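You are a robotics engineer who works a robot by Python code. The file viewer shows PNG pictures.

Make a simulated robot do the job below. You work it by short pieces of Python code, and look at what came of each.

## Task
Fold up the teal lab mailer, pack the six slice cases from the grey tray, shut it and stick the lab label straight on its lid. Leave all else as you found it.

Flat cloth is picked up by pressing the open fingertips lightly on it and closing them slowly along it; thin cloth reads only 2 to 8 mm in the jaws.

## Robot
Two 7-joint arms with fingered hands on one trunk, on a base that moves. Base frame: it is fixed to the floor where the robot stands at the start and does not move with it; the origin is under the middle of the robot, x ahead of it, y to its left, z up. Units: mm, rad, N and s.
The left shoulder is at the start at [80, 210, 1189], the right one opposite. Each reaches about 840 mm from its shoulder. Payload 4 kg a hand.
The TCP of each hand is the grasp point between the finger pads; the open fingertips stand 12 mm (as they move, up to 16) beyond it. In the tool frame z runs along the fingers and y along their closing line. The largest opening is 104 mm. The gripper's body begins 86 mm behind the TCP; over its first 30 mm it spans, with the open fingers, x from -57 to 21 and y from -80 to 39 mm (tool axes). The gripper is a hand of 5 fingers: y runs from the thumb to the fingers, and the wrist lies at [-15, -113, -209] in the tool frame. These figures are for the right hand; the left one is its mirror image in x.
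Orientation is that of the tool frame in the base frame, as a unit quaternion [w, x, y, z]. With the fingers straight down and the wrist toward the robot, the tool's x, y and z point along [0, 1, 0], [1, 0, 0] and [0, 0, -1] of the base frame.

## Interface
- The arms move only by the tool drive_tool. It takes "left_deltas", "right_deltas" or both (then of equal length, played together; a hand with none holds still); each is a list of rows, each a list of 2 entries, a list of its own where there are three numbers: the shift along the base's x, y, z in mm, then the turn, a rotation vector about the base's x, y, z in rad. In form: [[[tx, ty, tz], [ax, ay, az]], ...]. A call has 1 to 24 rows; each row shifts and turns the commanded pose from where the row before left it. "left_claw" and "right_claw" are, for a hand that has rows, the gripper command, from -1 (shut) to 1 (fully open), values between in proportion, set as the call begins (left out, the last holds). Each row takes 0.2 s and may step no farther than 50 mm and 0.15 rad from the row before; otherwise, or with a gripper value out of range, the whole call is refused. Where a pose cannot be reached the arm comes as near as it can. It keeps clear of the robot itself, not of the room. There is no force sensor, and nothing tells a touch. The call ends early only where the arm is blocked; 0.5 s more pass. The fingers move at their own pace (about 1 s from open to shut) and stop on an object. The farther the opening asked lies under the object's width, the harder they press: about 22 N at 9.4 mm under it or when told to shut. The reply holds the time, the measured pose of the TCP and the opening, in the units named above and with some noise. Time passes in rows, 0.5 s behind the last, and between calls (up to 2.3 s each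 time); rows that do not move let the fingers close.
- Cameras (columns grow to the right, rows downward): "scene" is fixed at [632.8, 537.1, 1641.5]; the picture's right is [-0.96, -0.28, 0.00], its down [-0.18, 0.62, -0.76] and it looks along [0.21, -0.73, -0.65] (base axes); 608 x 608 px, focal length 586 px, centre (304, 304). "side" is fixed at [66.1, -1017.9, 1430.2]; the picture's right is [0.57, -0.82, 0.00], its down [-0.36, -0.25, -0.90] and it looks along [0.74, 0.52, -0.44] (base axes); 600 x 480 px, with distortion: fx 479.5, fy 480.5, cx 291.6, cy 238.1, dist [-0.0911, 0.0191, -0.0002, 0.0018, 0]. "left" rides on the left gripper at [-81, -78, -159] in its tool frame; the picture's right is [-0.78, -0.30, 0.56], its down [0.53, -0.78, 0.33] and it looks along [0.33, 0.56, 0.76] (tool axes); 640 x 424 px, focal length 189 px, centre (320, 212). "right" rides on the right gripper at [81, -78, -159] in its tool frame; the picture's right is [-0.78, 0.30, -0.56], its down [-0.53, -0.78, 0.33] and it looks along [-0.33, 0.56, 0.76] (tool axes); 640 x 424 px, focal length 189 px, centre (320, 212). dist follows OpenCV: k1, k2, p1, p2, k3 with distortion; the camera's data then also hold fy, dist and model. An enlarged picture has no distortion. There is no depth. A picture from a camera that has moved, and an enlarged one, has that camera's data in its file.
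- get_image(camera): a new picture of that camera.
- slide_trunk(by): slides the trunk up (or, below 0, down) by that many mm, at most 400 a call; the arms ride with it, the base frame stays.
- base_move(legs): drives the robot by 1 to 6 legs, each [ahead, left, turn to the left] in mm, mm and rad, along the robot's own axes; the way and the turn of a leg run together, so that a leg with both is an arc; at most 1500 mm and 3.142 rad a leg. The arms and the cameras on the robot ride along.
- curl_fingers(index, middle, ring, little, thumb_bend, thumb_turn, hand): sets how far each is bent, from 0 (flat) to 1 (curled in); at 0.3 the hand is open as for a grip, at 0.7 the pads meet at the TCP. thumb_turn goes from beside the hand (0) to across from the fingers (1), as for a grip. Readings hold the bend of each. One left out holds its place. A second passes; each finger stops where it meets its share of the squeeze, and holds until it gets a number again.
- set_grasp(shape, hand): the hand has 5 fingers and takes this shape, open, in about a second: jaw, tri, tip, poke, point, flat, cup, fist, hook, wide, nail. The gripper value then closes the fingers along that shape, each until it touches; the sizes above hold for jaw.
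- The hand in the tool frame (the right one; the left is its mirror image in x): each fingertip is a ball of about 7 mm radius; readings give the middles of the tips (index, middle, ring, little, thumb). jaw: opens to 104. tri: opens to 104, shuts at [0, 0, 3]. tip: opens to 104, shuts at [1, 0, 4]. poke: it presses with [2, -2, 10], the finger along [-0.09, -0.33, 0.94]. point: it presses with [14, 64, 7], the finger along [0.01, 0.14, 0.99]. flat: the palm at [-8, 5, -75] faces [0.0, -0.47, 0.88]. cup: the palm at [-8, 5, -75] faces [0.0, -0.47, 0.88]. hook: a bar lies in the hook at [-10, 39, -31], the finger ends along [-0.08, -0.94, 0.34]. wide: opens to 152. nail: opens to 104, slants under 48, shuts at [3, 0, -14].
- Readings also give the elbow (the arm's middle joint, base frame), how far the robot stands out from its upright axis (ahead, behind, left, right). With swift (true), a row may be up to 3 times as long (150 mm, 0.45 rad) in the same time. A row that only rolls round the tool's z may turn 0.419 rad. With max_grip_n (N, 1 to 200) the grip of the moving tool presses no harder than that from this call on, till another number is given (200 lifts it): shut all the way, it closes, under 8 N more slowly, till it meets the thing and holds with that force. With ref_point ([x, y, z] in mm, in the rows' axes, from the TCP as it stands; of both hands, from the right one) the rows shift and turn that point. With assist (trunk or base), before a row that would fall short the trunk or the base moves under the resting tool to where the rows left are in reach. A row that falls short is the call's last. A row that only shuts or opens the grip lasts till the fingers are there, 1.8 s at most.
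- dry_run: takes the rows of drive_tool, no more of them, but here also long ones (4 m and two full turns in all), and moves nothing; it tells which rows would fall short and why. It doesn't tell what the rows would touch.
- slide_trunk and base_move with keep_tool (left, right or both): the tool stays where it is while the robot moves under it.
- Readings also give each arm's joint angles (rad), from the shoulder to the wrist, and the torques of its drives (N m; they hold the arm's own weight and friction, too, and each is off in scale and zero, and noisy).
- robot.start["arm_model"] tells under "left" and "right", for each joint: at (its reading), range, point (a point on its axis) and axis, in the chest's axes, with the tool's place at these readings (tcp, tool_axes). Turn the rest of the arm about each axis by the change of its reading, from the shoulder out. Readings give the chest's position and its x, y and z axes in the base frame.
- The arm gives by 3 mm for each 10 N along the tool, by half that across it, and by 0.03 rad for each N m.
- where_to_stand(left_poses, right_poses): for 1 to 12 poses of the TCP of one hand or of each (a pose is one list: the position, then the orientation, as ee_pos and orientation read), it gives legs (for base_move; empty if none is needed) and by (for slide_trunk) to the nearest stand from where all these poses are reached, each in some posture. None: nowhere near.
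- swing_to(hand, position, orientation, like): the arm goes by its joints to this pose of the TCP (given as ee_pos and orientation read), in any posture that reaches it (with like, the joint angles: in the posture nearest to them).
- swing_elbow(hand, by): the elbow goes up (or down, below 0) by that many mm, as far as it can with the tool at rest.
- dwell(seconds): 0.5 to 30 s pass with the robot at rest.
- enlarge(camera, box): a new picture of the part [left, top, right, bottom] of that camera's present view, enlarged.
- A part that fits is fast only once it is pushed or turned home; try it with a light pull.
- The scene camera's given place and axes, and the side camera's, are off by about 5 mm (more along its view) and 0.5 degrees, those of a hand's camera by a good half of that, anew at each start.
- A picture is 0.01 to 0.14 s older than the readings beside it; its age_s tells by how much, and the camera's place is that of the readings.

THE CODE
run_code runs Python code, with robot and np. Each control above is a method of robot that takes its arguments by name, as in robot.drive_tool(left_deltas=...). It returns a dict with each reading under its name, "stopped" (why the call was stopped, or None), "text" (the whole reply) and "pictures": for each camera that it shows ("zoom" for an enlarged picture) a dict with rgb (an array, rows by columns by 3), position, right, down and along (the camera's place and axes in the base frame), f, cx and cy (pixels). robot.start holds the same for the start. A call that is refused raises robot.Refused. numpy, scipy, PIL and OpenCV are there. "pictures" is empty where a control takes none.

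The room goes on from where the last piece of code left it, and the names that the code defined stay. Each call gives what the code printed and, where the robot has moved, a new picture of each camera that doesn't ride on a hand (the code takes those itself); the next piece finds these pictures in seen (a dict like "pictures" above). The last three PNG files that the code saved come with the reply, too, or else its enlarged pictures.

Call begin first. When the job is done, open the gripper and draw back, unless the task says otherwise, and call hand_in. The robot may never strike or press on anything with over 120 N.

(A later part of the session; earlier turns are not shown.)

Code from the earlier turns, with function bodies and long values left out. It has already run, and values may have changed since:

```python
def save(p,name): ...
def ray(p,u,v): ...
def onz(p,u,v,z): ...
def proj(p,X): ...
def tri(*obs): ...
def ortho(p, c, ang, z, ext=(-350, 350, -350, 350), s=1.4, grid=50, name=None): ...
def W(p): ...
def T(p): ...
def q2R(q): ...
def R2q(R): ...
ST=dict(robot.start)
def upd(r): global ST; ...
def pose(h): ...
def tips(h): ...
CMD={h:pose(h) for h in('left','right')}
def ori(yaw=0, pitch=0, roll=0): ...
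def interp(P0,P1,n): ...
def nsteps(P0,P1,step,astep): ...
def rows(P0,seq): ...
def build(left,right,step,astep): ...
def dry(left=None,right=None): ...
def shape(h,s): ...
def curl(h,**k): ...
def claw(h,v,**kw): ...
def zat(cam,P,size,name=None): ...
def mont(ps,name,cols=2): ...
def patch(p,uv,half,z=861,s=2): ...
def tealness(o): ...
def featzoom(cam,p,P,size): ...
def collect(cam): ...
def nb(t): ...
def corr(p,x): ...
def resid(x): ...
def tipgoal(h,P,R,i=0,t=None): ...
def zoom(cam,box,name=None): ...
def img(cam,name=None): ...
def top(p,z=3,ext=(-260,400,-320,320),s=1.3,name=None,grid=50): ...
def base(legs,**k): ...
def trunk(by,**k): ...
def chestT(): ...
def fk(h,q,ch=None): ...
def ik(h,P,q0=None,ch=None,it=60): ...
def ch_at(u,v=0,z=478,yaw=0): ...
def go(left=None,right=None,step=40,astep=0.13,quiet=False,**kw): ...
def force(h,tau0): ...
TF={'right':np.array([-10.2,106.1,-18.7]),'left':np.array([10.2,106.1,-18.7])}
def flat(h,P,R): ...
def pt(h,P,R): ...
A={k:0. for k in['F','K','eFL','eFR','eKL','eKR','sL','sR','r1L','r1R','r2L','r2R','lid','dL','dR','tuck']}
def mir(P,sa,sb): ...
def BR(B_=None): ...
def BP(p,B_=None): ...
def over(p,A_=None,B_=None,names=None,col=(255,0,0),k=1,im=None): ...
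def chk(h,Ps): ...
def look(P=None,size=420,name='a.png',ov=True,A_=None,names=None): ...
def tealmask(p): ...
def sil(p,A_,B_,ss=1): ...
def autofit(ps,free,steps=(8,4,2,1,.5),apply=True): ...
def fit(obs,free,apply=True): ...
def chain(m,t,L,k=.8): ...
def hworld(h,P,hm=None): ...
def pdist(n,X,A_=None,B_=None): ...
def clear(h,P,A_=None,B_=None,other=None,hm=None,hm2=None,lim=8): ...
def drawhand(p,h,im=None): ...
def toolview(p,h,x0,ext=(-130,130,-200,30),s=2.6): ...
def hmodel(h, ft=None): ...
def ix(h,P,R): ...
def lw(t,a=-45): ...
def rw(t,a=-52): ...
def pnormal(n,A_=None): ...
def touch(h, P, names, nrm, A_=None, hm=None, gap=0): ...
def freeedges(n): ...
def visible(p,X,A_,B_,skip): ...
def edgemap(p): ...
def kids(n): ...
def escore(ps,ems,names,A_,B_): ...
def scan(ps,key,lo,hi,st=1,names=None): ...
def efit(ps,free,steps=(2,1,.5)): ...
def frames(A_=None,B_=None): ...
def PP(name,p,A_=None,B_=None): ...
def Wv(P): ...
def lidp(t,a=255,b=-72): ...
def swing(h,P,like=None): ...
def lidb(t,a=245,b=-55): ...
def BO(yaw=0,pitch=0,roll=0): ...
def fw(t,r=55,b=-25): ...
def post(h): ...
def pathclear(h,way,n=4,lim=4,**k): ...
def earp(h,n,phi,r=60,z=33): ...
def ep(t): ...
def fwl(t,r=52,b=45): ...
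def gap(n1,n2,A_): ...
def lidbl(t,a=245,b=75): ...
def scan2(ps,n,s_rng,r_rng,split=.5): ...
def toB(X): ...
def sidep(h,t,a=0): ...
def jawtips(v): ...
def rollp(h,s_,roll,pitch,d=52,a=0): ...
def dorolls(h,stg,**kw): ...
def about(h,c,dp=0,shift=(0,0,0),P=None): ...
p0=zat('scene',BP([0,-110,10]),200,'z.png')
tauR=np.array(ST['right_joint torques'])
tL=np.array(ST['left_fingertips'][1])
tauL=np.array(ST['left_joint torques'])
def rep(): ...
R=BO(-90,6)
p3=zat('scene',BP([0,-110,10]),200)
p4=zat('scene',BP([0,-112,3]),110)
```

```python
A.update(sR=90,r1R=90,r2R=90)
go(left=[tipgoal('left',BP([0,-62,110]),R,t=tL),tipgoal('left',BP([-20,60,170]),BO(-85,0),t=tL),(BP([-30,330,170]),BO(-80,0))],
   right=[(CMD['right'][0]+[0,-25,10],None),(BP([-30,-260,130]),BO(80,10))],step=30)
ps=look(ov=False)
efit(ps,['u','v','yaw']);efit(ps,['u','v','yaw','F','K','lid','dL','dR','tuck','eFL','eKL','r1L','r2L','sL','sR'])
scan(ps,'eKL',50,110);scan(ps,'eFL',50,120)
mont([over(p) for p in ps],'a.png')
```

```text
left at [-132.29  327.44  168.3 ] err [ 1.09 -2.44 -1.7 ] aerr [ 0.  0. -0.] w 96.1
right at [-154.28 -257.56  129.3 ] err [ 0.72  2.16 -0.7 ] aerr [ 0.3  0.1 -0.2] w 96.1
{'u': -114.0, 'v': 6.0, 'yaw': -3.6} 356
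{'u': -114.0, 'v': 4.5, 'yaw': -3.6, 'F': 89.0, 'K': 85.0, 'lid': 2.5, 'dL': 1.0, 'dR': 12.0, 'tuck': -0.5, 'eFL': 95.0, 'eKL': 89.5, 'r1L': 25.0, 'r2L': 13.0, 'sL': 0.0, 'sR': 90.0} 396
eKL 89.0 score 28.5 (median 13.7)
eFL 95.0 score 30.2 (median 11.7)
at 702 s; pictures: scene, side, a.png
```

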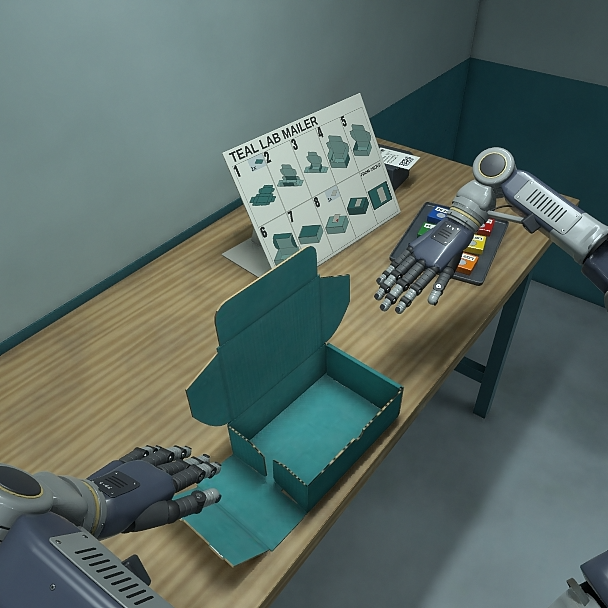

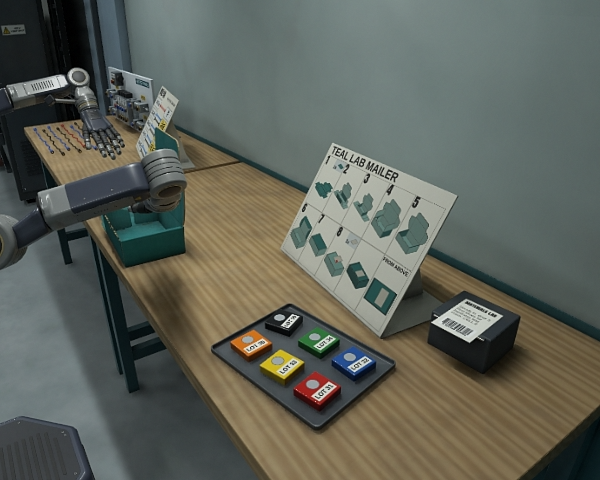

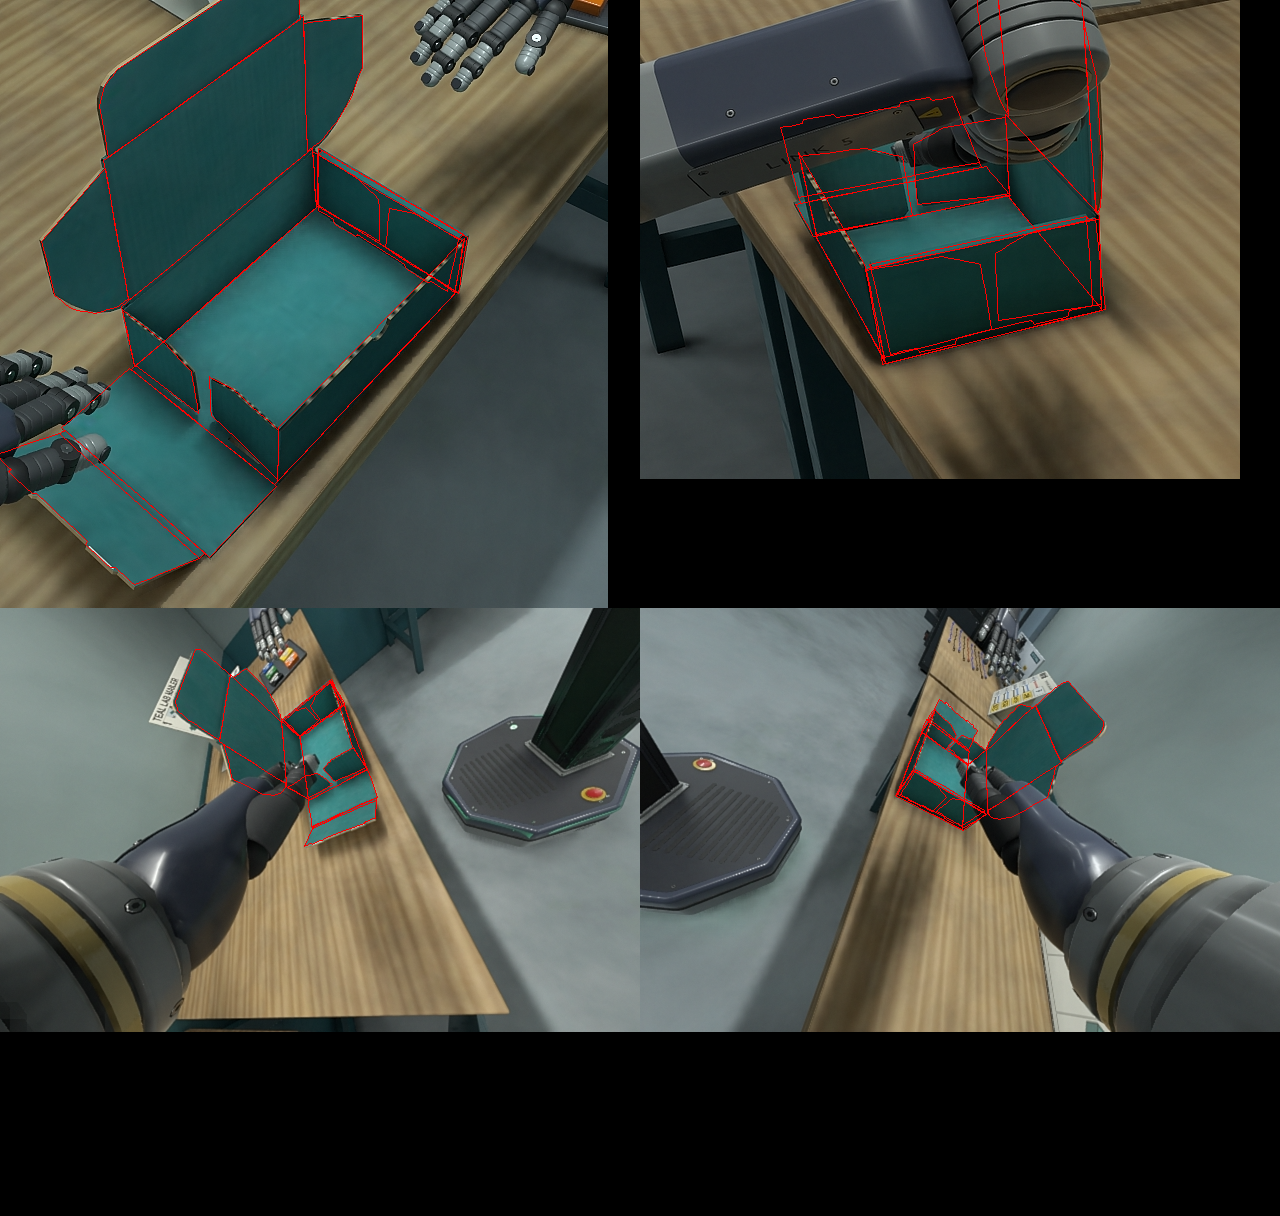

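```python
shape('right','jaw');claw('right',1)
upd(robot.dwell(seconds=.5))
Rh=BO(85,0)
way=[(BP([-20,-160,150]),Rh),(BP([-12,-38,120]),Rh),(BP([-10,-38,25]),Rh),(BP([-10,-38,12]),Rh)]
pathclear('right',way);dry(right=way);chk('right',way)
Rw=BO(-76,22)
wl=[flat('left',BP([0,330,90]),Rw),flat('left',BP([0,285,13]),Rw),flat('left',BP([0,228,12]),Rw)]
pathclear('left',wl);dry(left=wl);chk('left',wl+[sidep('left',t) for t in (22,45,70,88)])
for t in (22,30,45,60,75,88):
    P=sidep('left',t);print(t,toB(P[0]+P[1].apply(TF['left'])),clear('left',P,{'sL':t},other=way[-1]))
```

```text
path: ['[3] base:ixT 2', '[3] base:ixT -1, TABLE:ixT 2']
every row is in reach
right fingertips at the last pose, as now bent (base frame): [[772.0, -4.0, 867.0], [789.0, -8.0, 867.0], [804.0, -15.0, 871.0], [814.0, -28.0, 888.0], [721.0, -105.0, 870.0]]
right [(0, 0), (0, 0), (0, 0), (0, 0)] [ 0.23  0.66 -0.75  0.95  1.04 -1.19 -1.21]
path: ['[1] TABLE:miT 1', '[2] TABLE:miT 1', '[2] TABLE:miT 0', '[2] TABLE:miT 0', '[2] TABLE:miT -0']
left hand would fall short: row 1, 2, 3 (row 1: joint 4 at its end (1 is at the shoulder); short by 51.0 mm and 0.122 rad; the last pose is in reach with the trunk moved by -200.0 mm; with assist the robot looks for a place from which the rows are in reach)
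left fingertips at the last pose, as now bent (base frame): [[851.0, 197.0, 872.0], [872.0, 184.0, 866.0], [894.0, 188.0, 872.0], [921.0, 208.0, 876.0], [832.0, 247.0, 878.0]]
left [(23, 8), (28, 9), (16, 5), (4, 1), (0, 0), (0, 0), (0, 0)] [ 0.8   0.78 -1.09  0.85  1.51 -1.32 -1.64]
22 [ -0.   172.86  14.49] sL:ix3 0, r1L:ix3 0, r2L:ix2 2, TABLE:miT 2
30 [  0.   168.62  23.15] sL:ixT -0, r1L:ix3 0, r2L:ix2 3
45 [  0.   158.97  35.01] sL:ixT -0, r1L:ix3 3, r2L:ix2 7
60 [  0.   147.6   43.88] sL:ixT 0, r1L:ix3 6
75 [  0.   136.1   49.19] sL:miT -0
88 [ -0.   125.58  51.37] eKL:miT 5, sL:miT -0
at 705 s; pictures: scene, side
```

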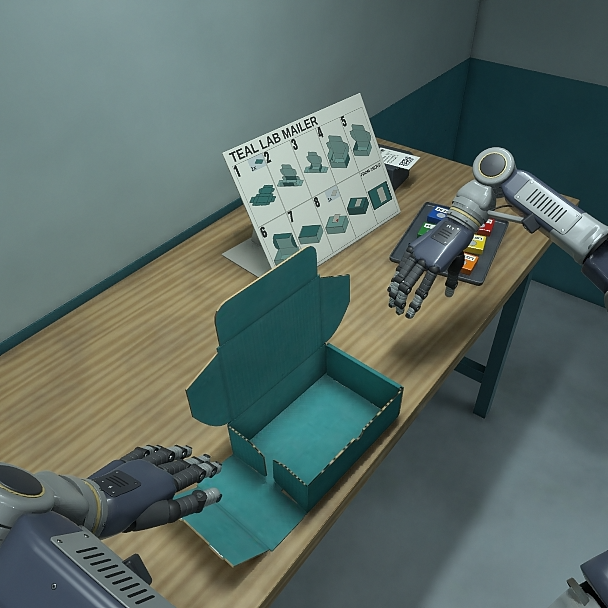

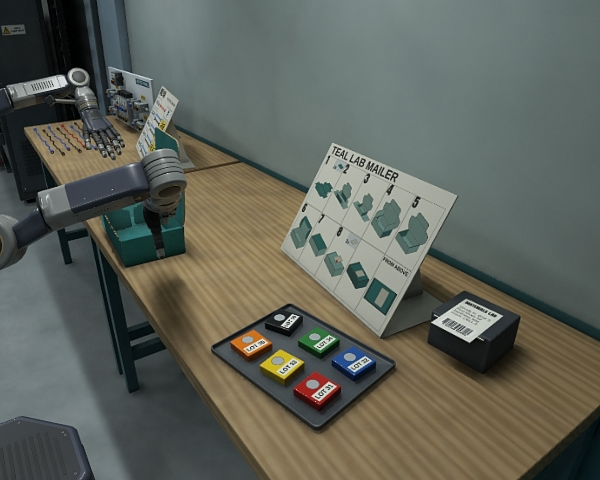

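```python
go(right=(BP([-40,-280,170]),BO(85,0)))
base([[10,100,0]])
ps=look(ov=False);efit(ps,['u','v','yaw'])
Rh=BO(85,0)
way=[(BP([-20,-160,150]),Rh),(BP([-12,-38,120]),Rh),(BP([-10,-38,25]),Rh),(BP([-10,-38,14]),Rh)]
pathclear('right',way);dry(right=way);chk('right',way)
Rw=BO(-76,22)
wl=[flat('left',BP([0,330,90]),Rw),flat('left',BP([0,285,13]),Rw),flat('left',BP([0,228,12]),Rw)]
pathclear('left',wl);dry(left=wl);chk('left',wl+[sidep('left',t) for t in (22,45,70,88)])
mont([over(p) for p in ps],'a.png')
```

```text
right at [-170.54 -269.91  169.6 ] err [ 0.96  2.53 -0.4 ] aerr [-0.   0.1 -0.2] w 95.8
robot [-641.84  101.4 ] -0.2649352031676278
{'u': -114.5, 'v': 4.5, 'yaw': -3.6} 447
path: ['[3] base:ixT 3', '[3] base:ixT 0, TABLE:ixT 3']
every row is in reach
right fingertips at the last pose, as now bent (base frame): [[772.0, -3.0, 871.0], [788.0, -11.0, 870.0], [803.0, -18.0, 874.0], [814.0, -29.0, 892.0], [720.0, -108.0, 873.0]]
right [(0, 0), (0, 0), (0, 0), (0, 0)] [ 0.48  0.61 -0.72  1.02  1.02 -1.36 -1.4 ]
path: ['[1] TABLE:miT 1', '[2] TABLE:miT 1', '[2] TABLE:miT 0', '[2] TABLE:miT 0', '[2] TABLE:miT -0']
left hand would fall short: row 2 (row 2: joint 4 at its end (1 is at the shoulder); short by 32.0 mm and 0.0 rad; another posture of the arm reaches the last pose; with assist the robot looks for a place from which the rows are in reach)
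left fingertips at the last pose, as now bent (base frame): [[849.0, 198.0, 875.0], [870.0, 184.0, 869.0], [892.0, 189.0, 875.0], [919.0, 209.0, 879.0], [830.0, 248.0, 881.0]]
left [(0, 0), (5, 2), (0, 0), (0, 0), (0, 0), (0, 0), (0, 0)] [ 0.73  0.71 -1.22  1.05  1.46 -1.14 -1.4 ]
at 713 s; pictures: scene, side, a.png
```

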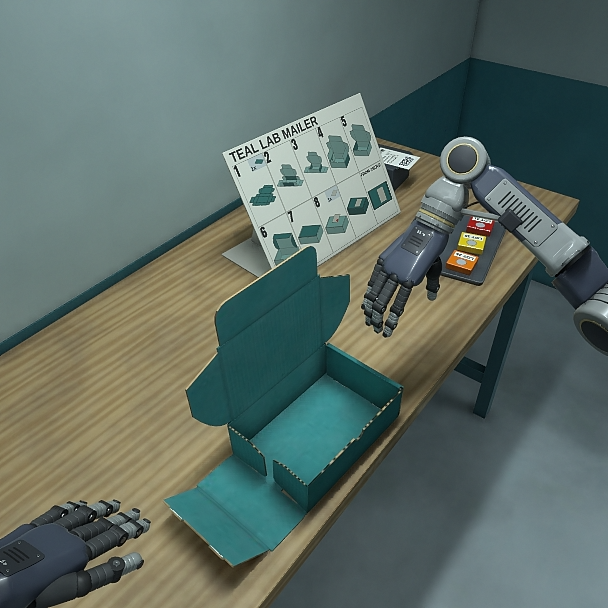

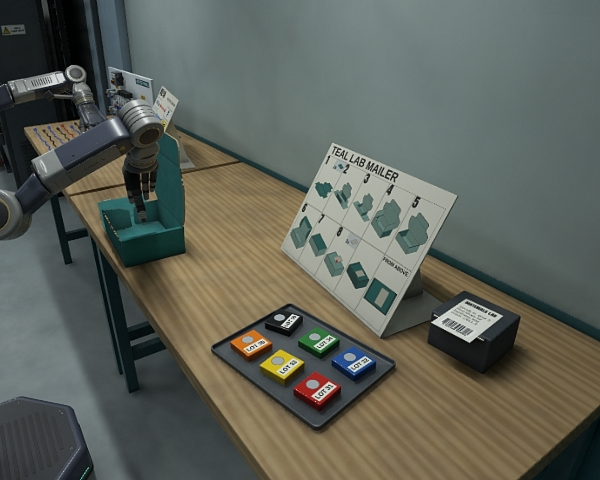

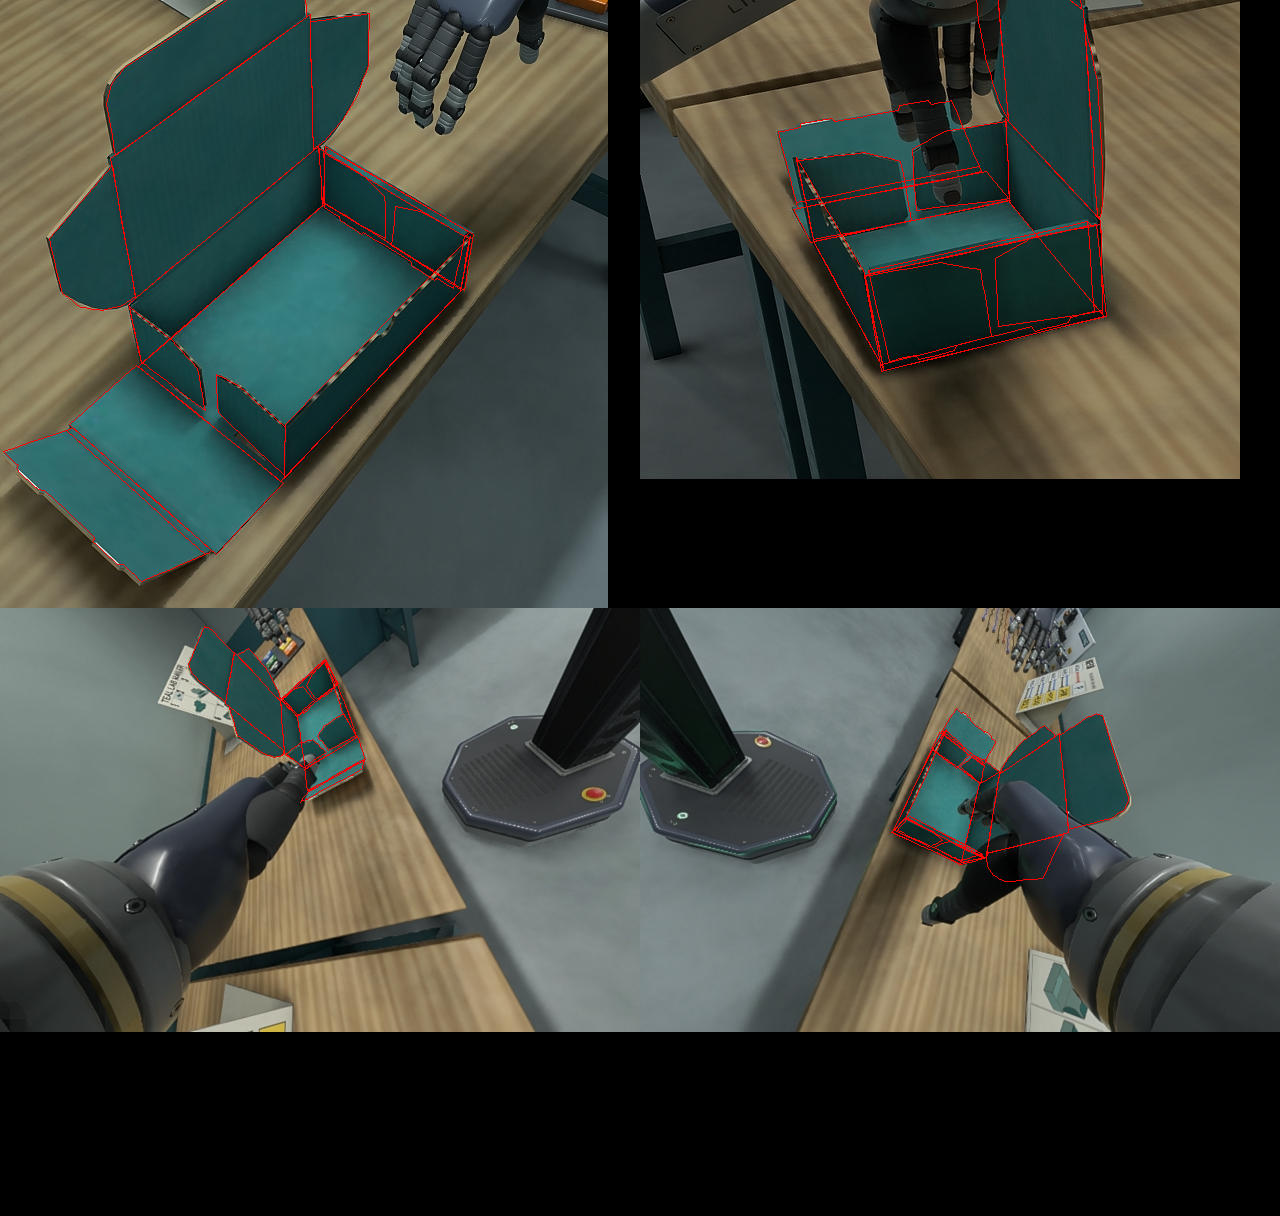

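```python
go(right=(CMD['right'][0]+[0,0,40],None),left=(CMD['left'][0]+[0,0,30],None))
trunk(-70)
Rw=BO(-72,22)
wl=[flat('left',BP([0,320,90]),Rw),flat('left',BP([0,280,14]),Rw)]
r=dry(left=wl);r2=dry(right=way)
if 'short' not in r['text'] and 'short' not in r2['text']:
    go(right=way[:3],left=wl,step=30)
    tauR=np.array(ST['right_joint torques'])
    go(right=(BP([-10,-38,3]),Rh),step=5);print(force('right',tauR))
    print(toB(tips('left')));tauL=np.array(ST['left_joint torques'])
    ps=look()
```

```text
left at [-121.85  427.52  198.3 ] err [0.5  0.09 1.7 ] aerr [-0.  -0.  -0.1] w 96.1
right at [-159.66 -169.87  210.9 ] err [ 2.02 -1.9   0.6 ] aerr [0. 0. 0.] w 95.2
chest z 1268.8
every row is in reach
left fingertips at the last pose, as now bent (base frame): [[870.0, 243.0, 875.0], [891.0, 231.0, 870.0], [913.0, 237.0, 876.0], [939.0, 260.0, 879.0], [847.0, 292.0, 882.0]]
every row is in reach
right fingertips at the last pose, as now bent (base frame): [[772.0, 0.0, 870.0], [787.0, -8.0, 869.0], [802.0, -15.0, 874.0], [813.0, -26.0, 892.0], [719.0, -105.0, 872.0]]
left at [-128.81  370.55  -46.6 ] err [ 0.72  0.64 -3.52] aerr [-0.  -0.1  0.2] w 96.1
right at [-128.95  -28.81   23.5 ] err [-2.09  3.99 -1.5 ] aerr [ 0.1  0.2 -0.2] w 95.2
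right at [-125.62  -31.06   11.7 ] err [1.24 1.73 8.7 ] aerr [ 1.4 -0.8 -0.3] w 94.4
[-1.62 -2.35 17.22]
[[-23.25 283.85  12.98]
 [  0.4  281.64   6.22]
 [ 18.34 295.35  13.76]
 [ 33.27 326.66  17.49]
 [-64.42 318.53  19.59]]
at 722 s; pictures: scene, side, a.png
```

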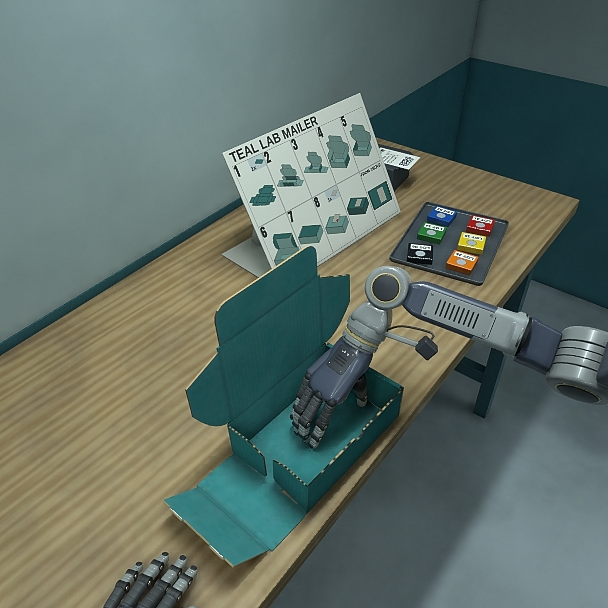

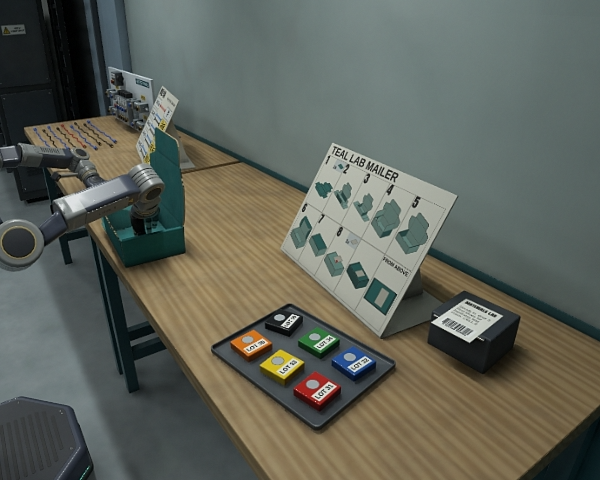

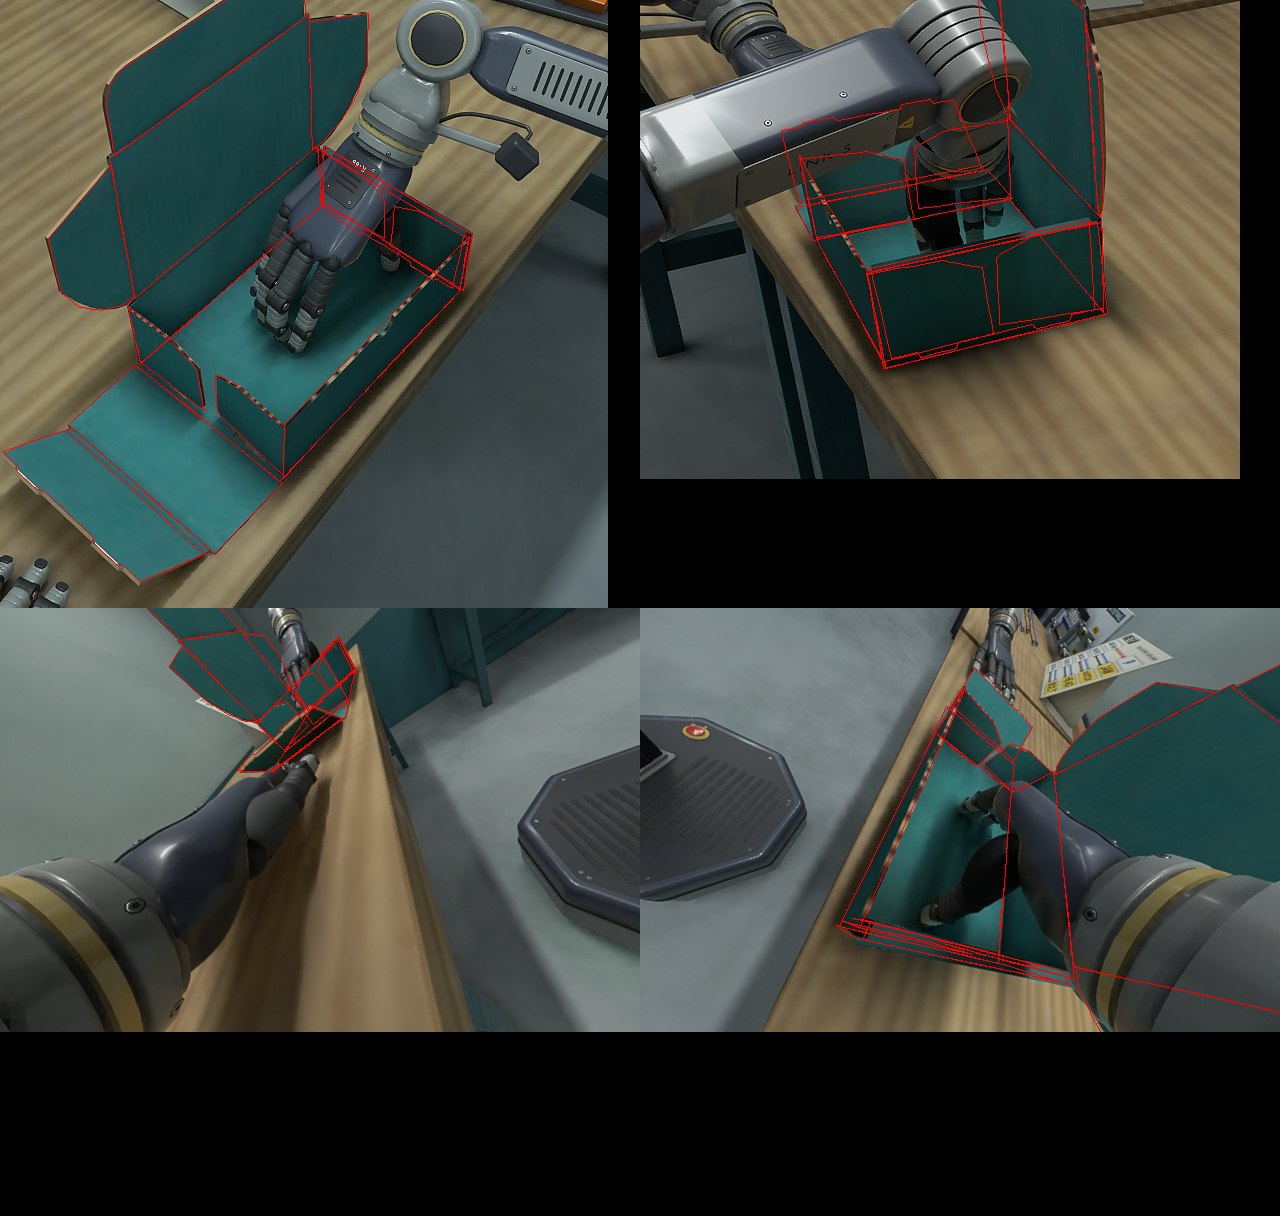

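```python
Rw=BO(-76,22)
for b,z in((240,15),(222,15),(210,16),(198,17)):
    go(left=flat('left',BP([0,b,z]),Rw),step=8,quiet=True);print(b,toB(tips('left')[1]),force('left',tauL).round(0))
ps=look(P=BP([0,130,30]),size=330,ov=False);scan2(ps,'L',np.arange(0,30,2),np.arange(30,80,2));mont([over(p) for p in ps],'a.png')
```

```text
240 [  0.89 245.23   5.81] [ 0.  1. -0.]
222 [  0.77 223.92  11.58] [2. 0. 0.]
210 [  0.9  211.25  10.76] [ 1.  1. -0.]
198 [ -0.69 202.37  10.85] [1. 6. 0.]
(np.float32(76.53208), {'sL': np.int64(12), 'r1L': np.float64(18.0), 'r2L': np.float64(18.0)})
at 730 s; pictures: scene, side, a.png
```

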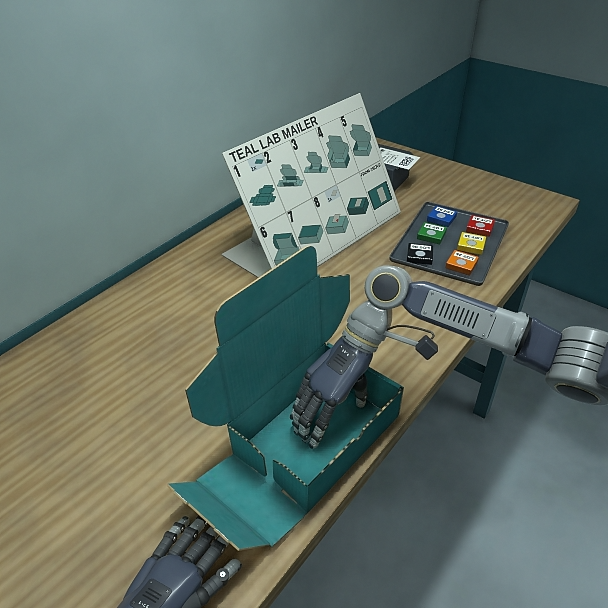

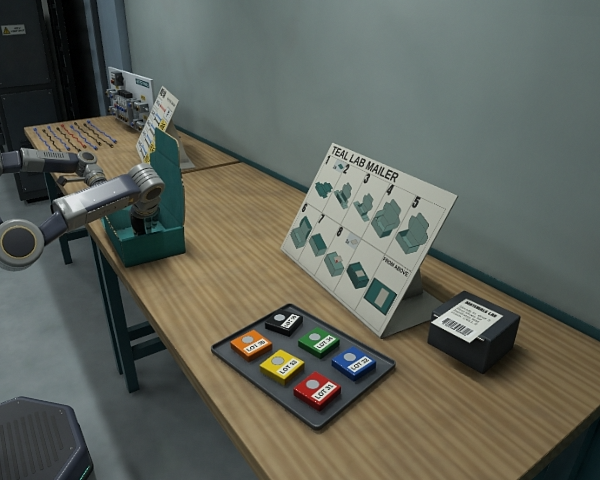

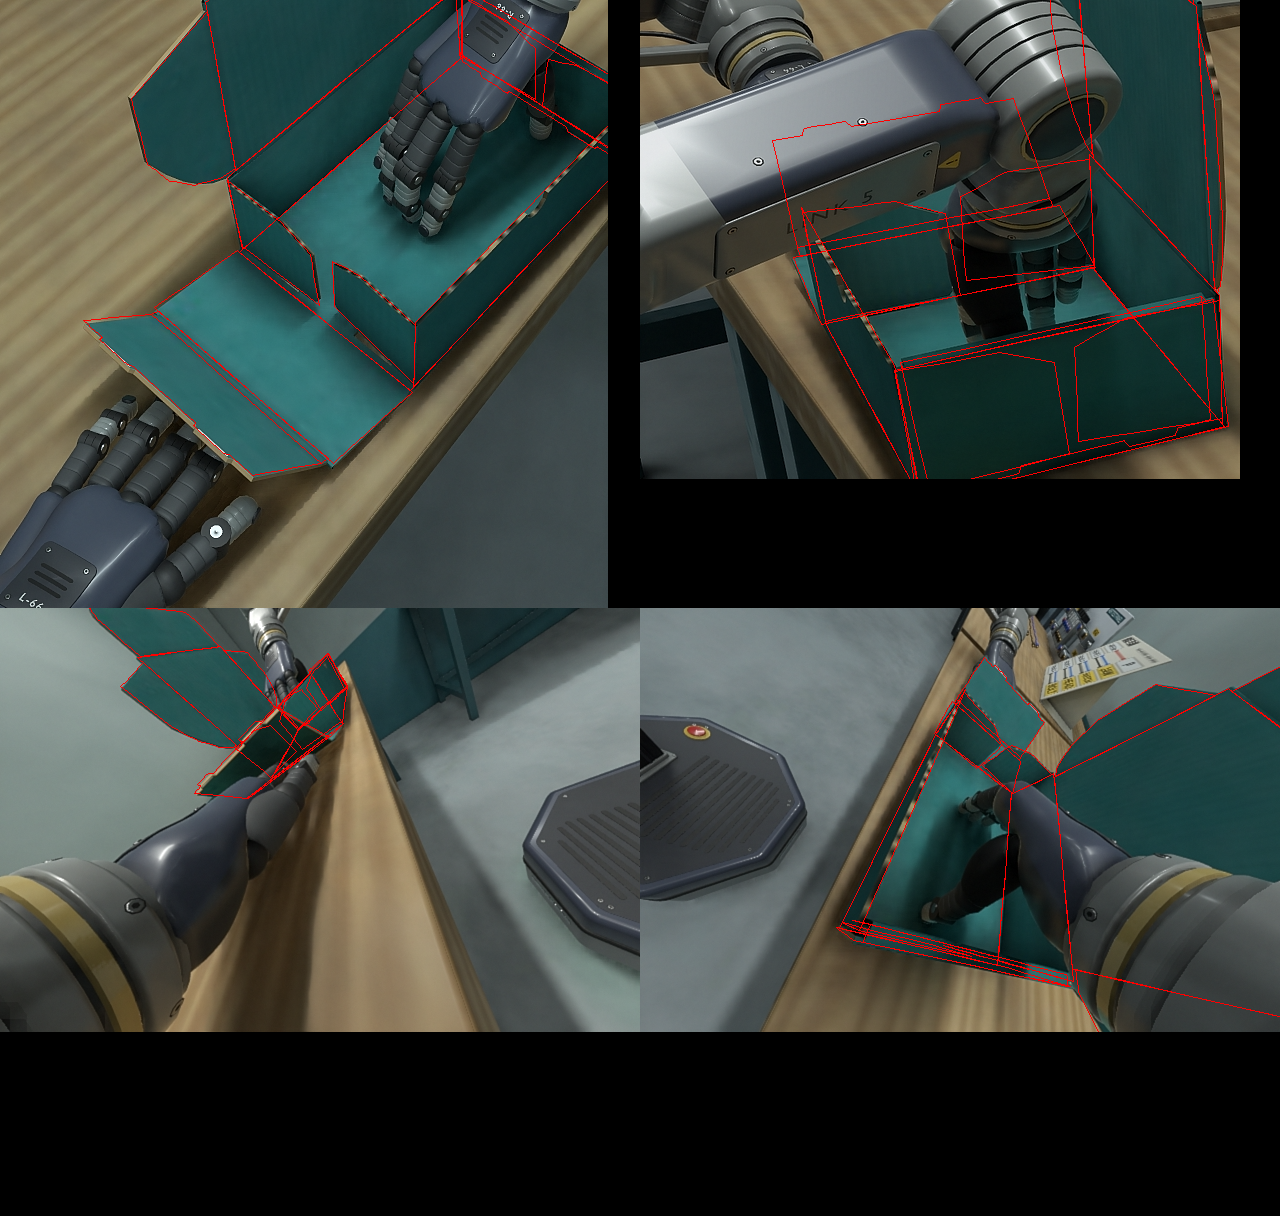

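```python
for b,z in((192,16),(186,15),(180,15),(174,17)):
    go(left=flat('left',BP([0,b,z]),Rw),step=6,quiet=True);print(b,toB(tips('left')[1]),force('left',tauL).round(0))
ps=look(P=BP([0,130,30]),size=330,ov=False);scan2(ps,'L',np.arange(0,40,2),np.arange(26,80,2));efit(ps,['u','v','yaw']);mont([over(p) for p in ps],'a.png')
```

```text
192 [  2.43 198.74  17.9 ] [3. 9. 1.]
186 [  4.74 191.34  19.16] [2. 9. 1.]
180 [  4.   183.43  19.44] [3. 9. 1.]
174 [  3.77 181.18  20.74] [3. 9. 0.]
(np.float32(29.705643), {'sL': np.int64(6), 'r1L': np.float64(39.0), 'r2L': np.float64(39.0)})
{'u': -114.0, 'v': -13.5, 'yaw': -4.3} 242
at 736 s; pictures: scene, side, a.png
```

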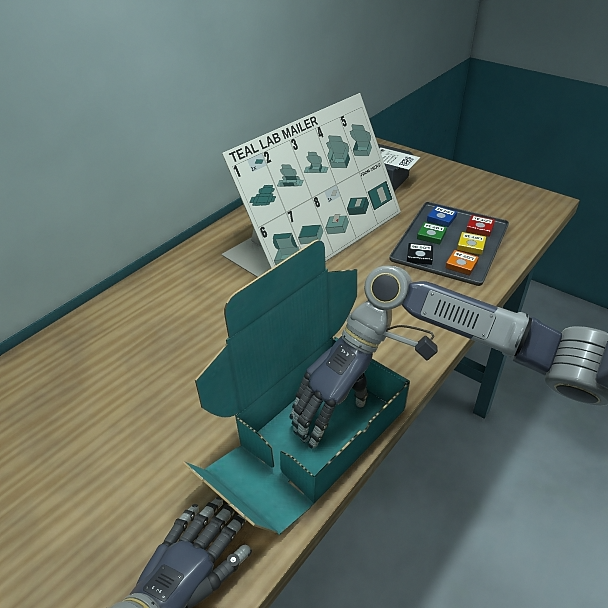

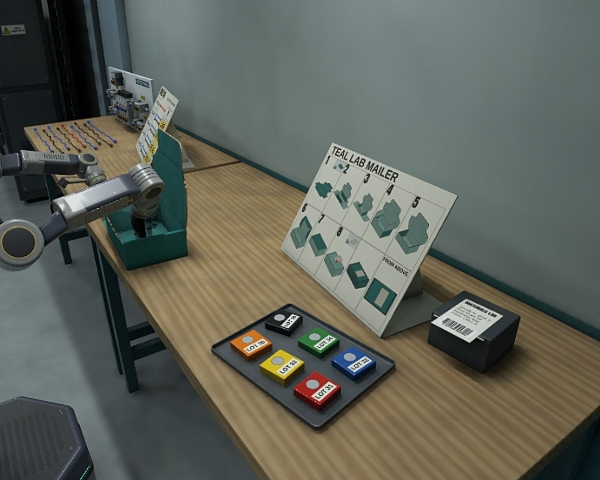

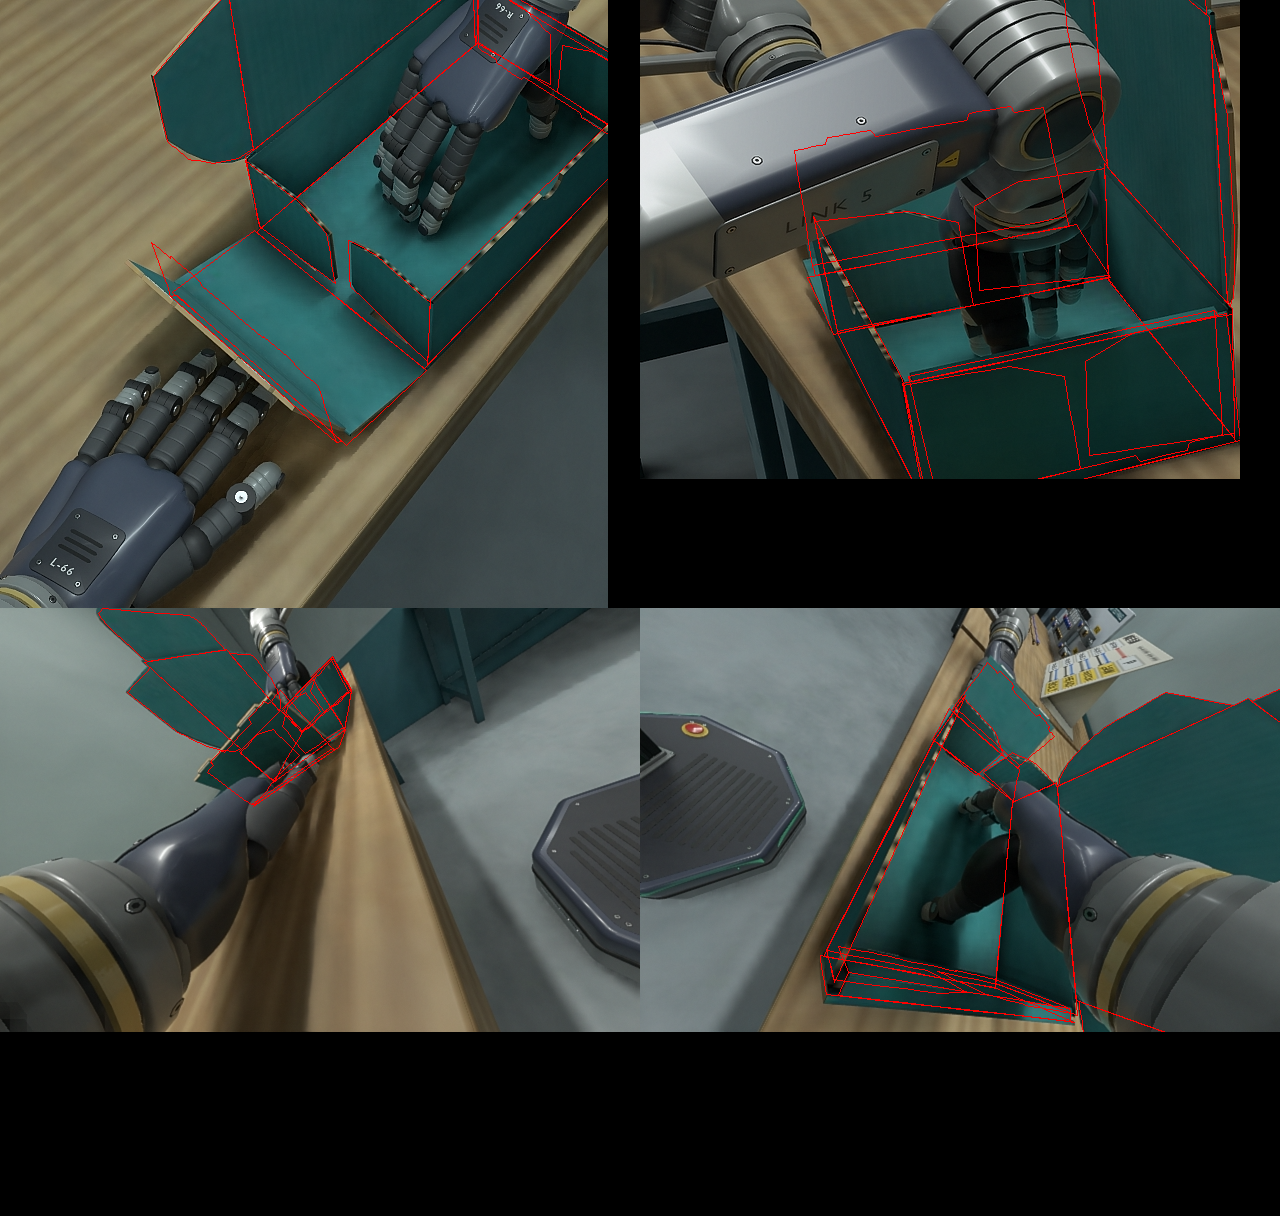

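```python
scan2(ps,'L',np.arange(0,40,2),np.arange(26,80,2));efit(ps,['u','v','yaw','sL','r1L','r2L'])
t0=toB(CMD['left'][0]+CMD['left'][1].apply(TF['left']));print(t0,toB(tips('left')[1]),toB(pose('right')[0]))
go(right=(CMD['right'][0]+[0,0,-2],None),quiet=True)
Rw=BO(-76,22)
for th in (16,24,32,40,48,55):
    P=BP([0,118+79*np.cos(np.radians(th)),3+79*np.sin(np.radians(th))])
    go(left=flat('left',P,Rw),step=6,quiet=True);print(th,toB(tips('left')[1]),force('left',tauL).round(0))
ps=look(P=BP([0,130,30]),size=330,ov=False);efit(ps,['u','v','yaw']);scan2(ps,'L',np.arange(20,70,2),np.arange(26,110,2));mont([over(p) for p in ps],'a.png')
```

```text
(np.float32(72.726715), {'sL': np.int64(12), 'r1L': np.float64(28.0), 'r2L': np.float64(28.0)})
{'u': -114.0, 'v': -13.5, 'yaw': -4.3, 'sL': np.float64(12.0), 'r1L': np.float64(28.0), 'r2L': np.float64(28.0)} 284
[ -4.14 191.9   17.  ] [ -0.46 199.13  20.74] [-10.48 -18.61  12.1 ]
16 [ -1.01 197.03  23.06] [ 3.  5. -1.]
24 [ -0.86 192.76  36.28] [ 1.  4. -1.]
32 [  0.72 187.    43.43] [-0.  3. -0.]
40 [ -0.21 181.63  52.25] [-0.  3. -0.]
48 [  1.99 171.48  60.26] [ 1.  3. -2.]
55 [  0.34 165.97  75.01] [0. 2. 1.]
{'u': -114.0, 'v': -13.5, 'yaw': -4.3} 209
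(np.float32(66.567184), {'sL': np.int64(58), 'r1L': np.float64(21.0), 'r2L': np.float64(21.0)})
at 745 s; pictures: scene, side, a.png
```

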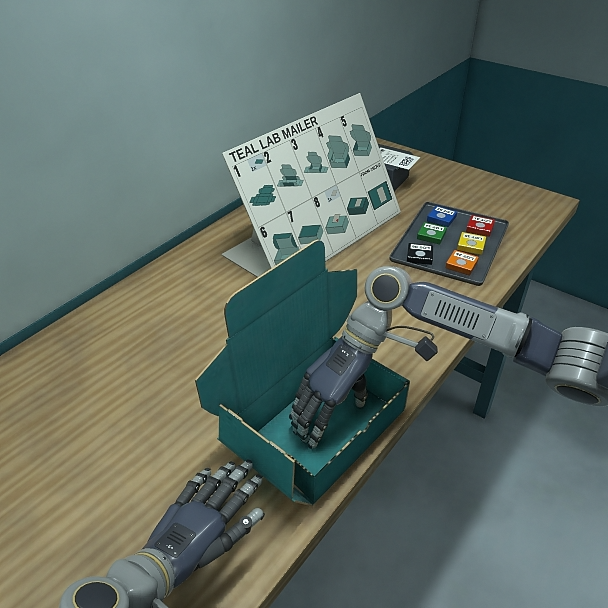

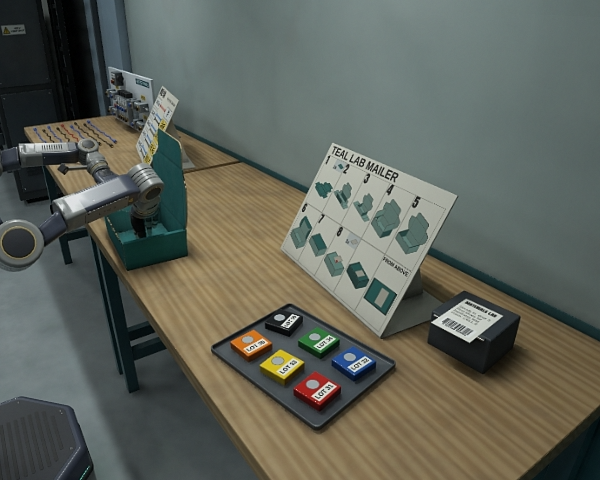

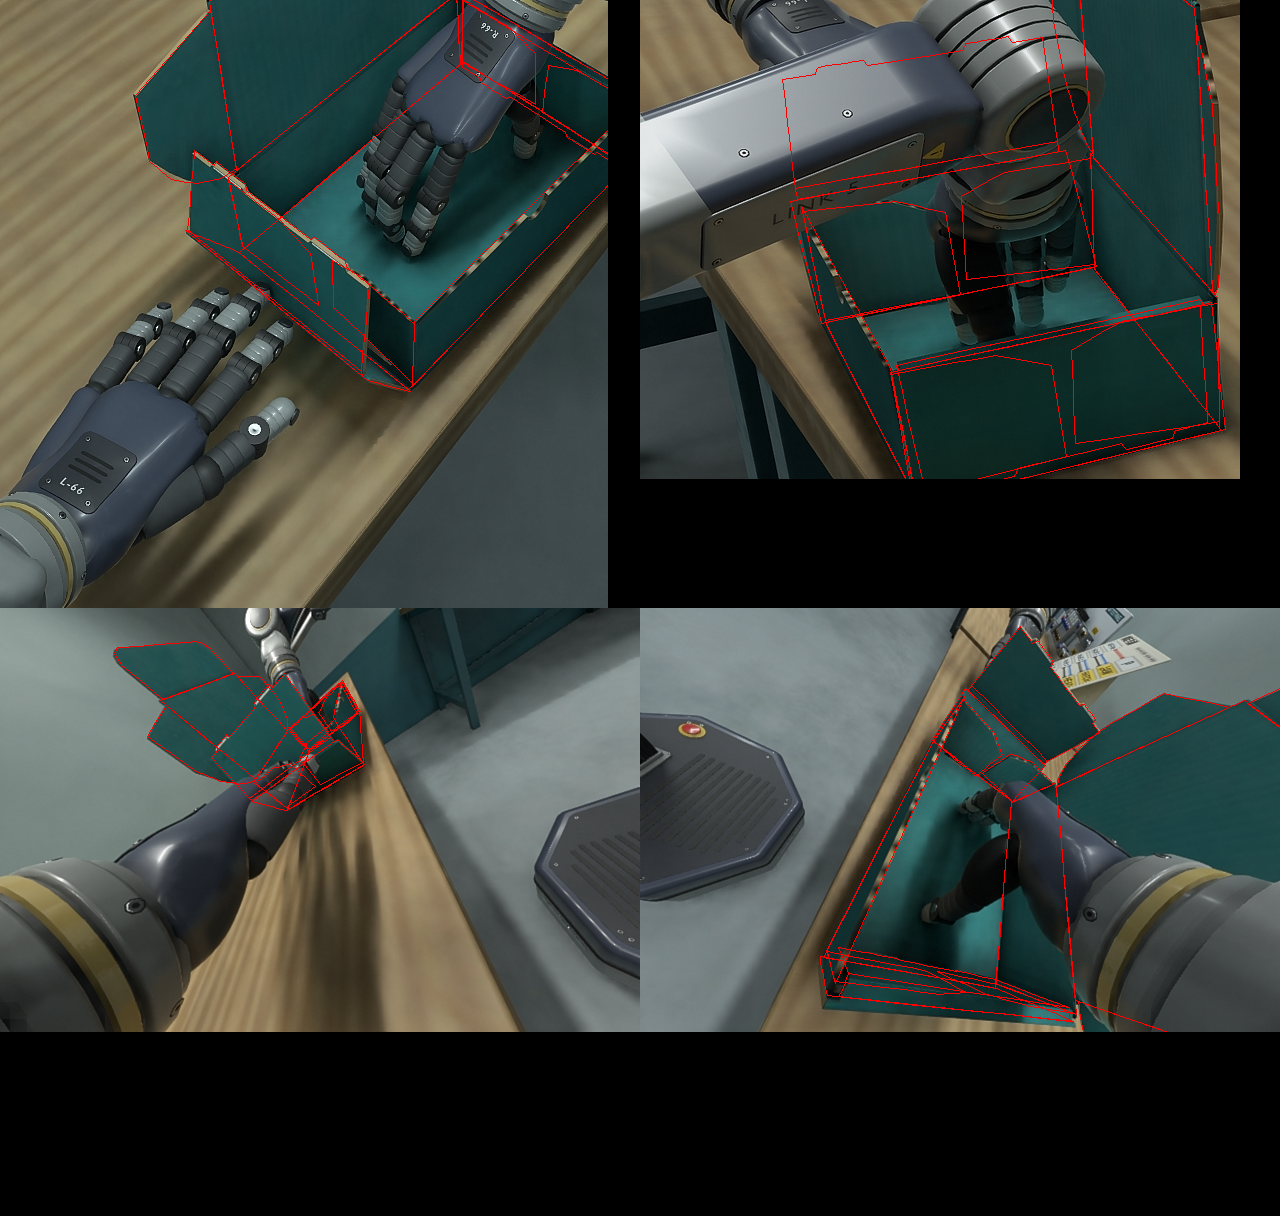

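```python
for th,r_,pit in ((61,78,21),(67,75,20),(72,71,18),(77,67,16),(80,65,14)):
    P=BP([0,118+r_*np.cos(np.radians(th)),3+r_*np.sin(np.radians(th))])
    go(left=flat('left',P,BO(-76,pit)),step=6,quiet=True);print(th,toB(tips('left')[1]),force('left',tauL).round(0))
ps=look(P=BP([0,110,40]),size=330,ov=False);efit(ps,['u','v','yaw']);scan2(ps,'L',np.arange(60,96,2),np.arange(26,110,2));mont([over(p) for p in ps],'a.png')
```

```text
61 [  0.19 158.29  73.08] [ 1.  2. -0.]
67 [  2.78 149.96  74.75] [1. 3. 1.]
72 [  0.94 141.06  76.94] [2. 2. 3.]
77 [  2.47 134.62  75.72] [-1.  2.  7.]
80 [  2.73 132.29  77.94] [-0.  2.  9.]
{'u': -114.0, 'v': -14.0, 'yaw': -4.3} 210
(np.float32(72.62924), {'sL': np.int64(84), 'r1L': np.float64(22.0), 'r2L': np.float64(22.0)})
at 752 s; pictures: scene, side, a.png
```

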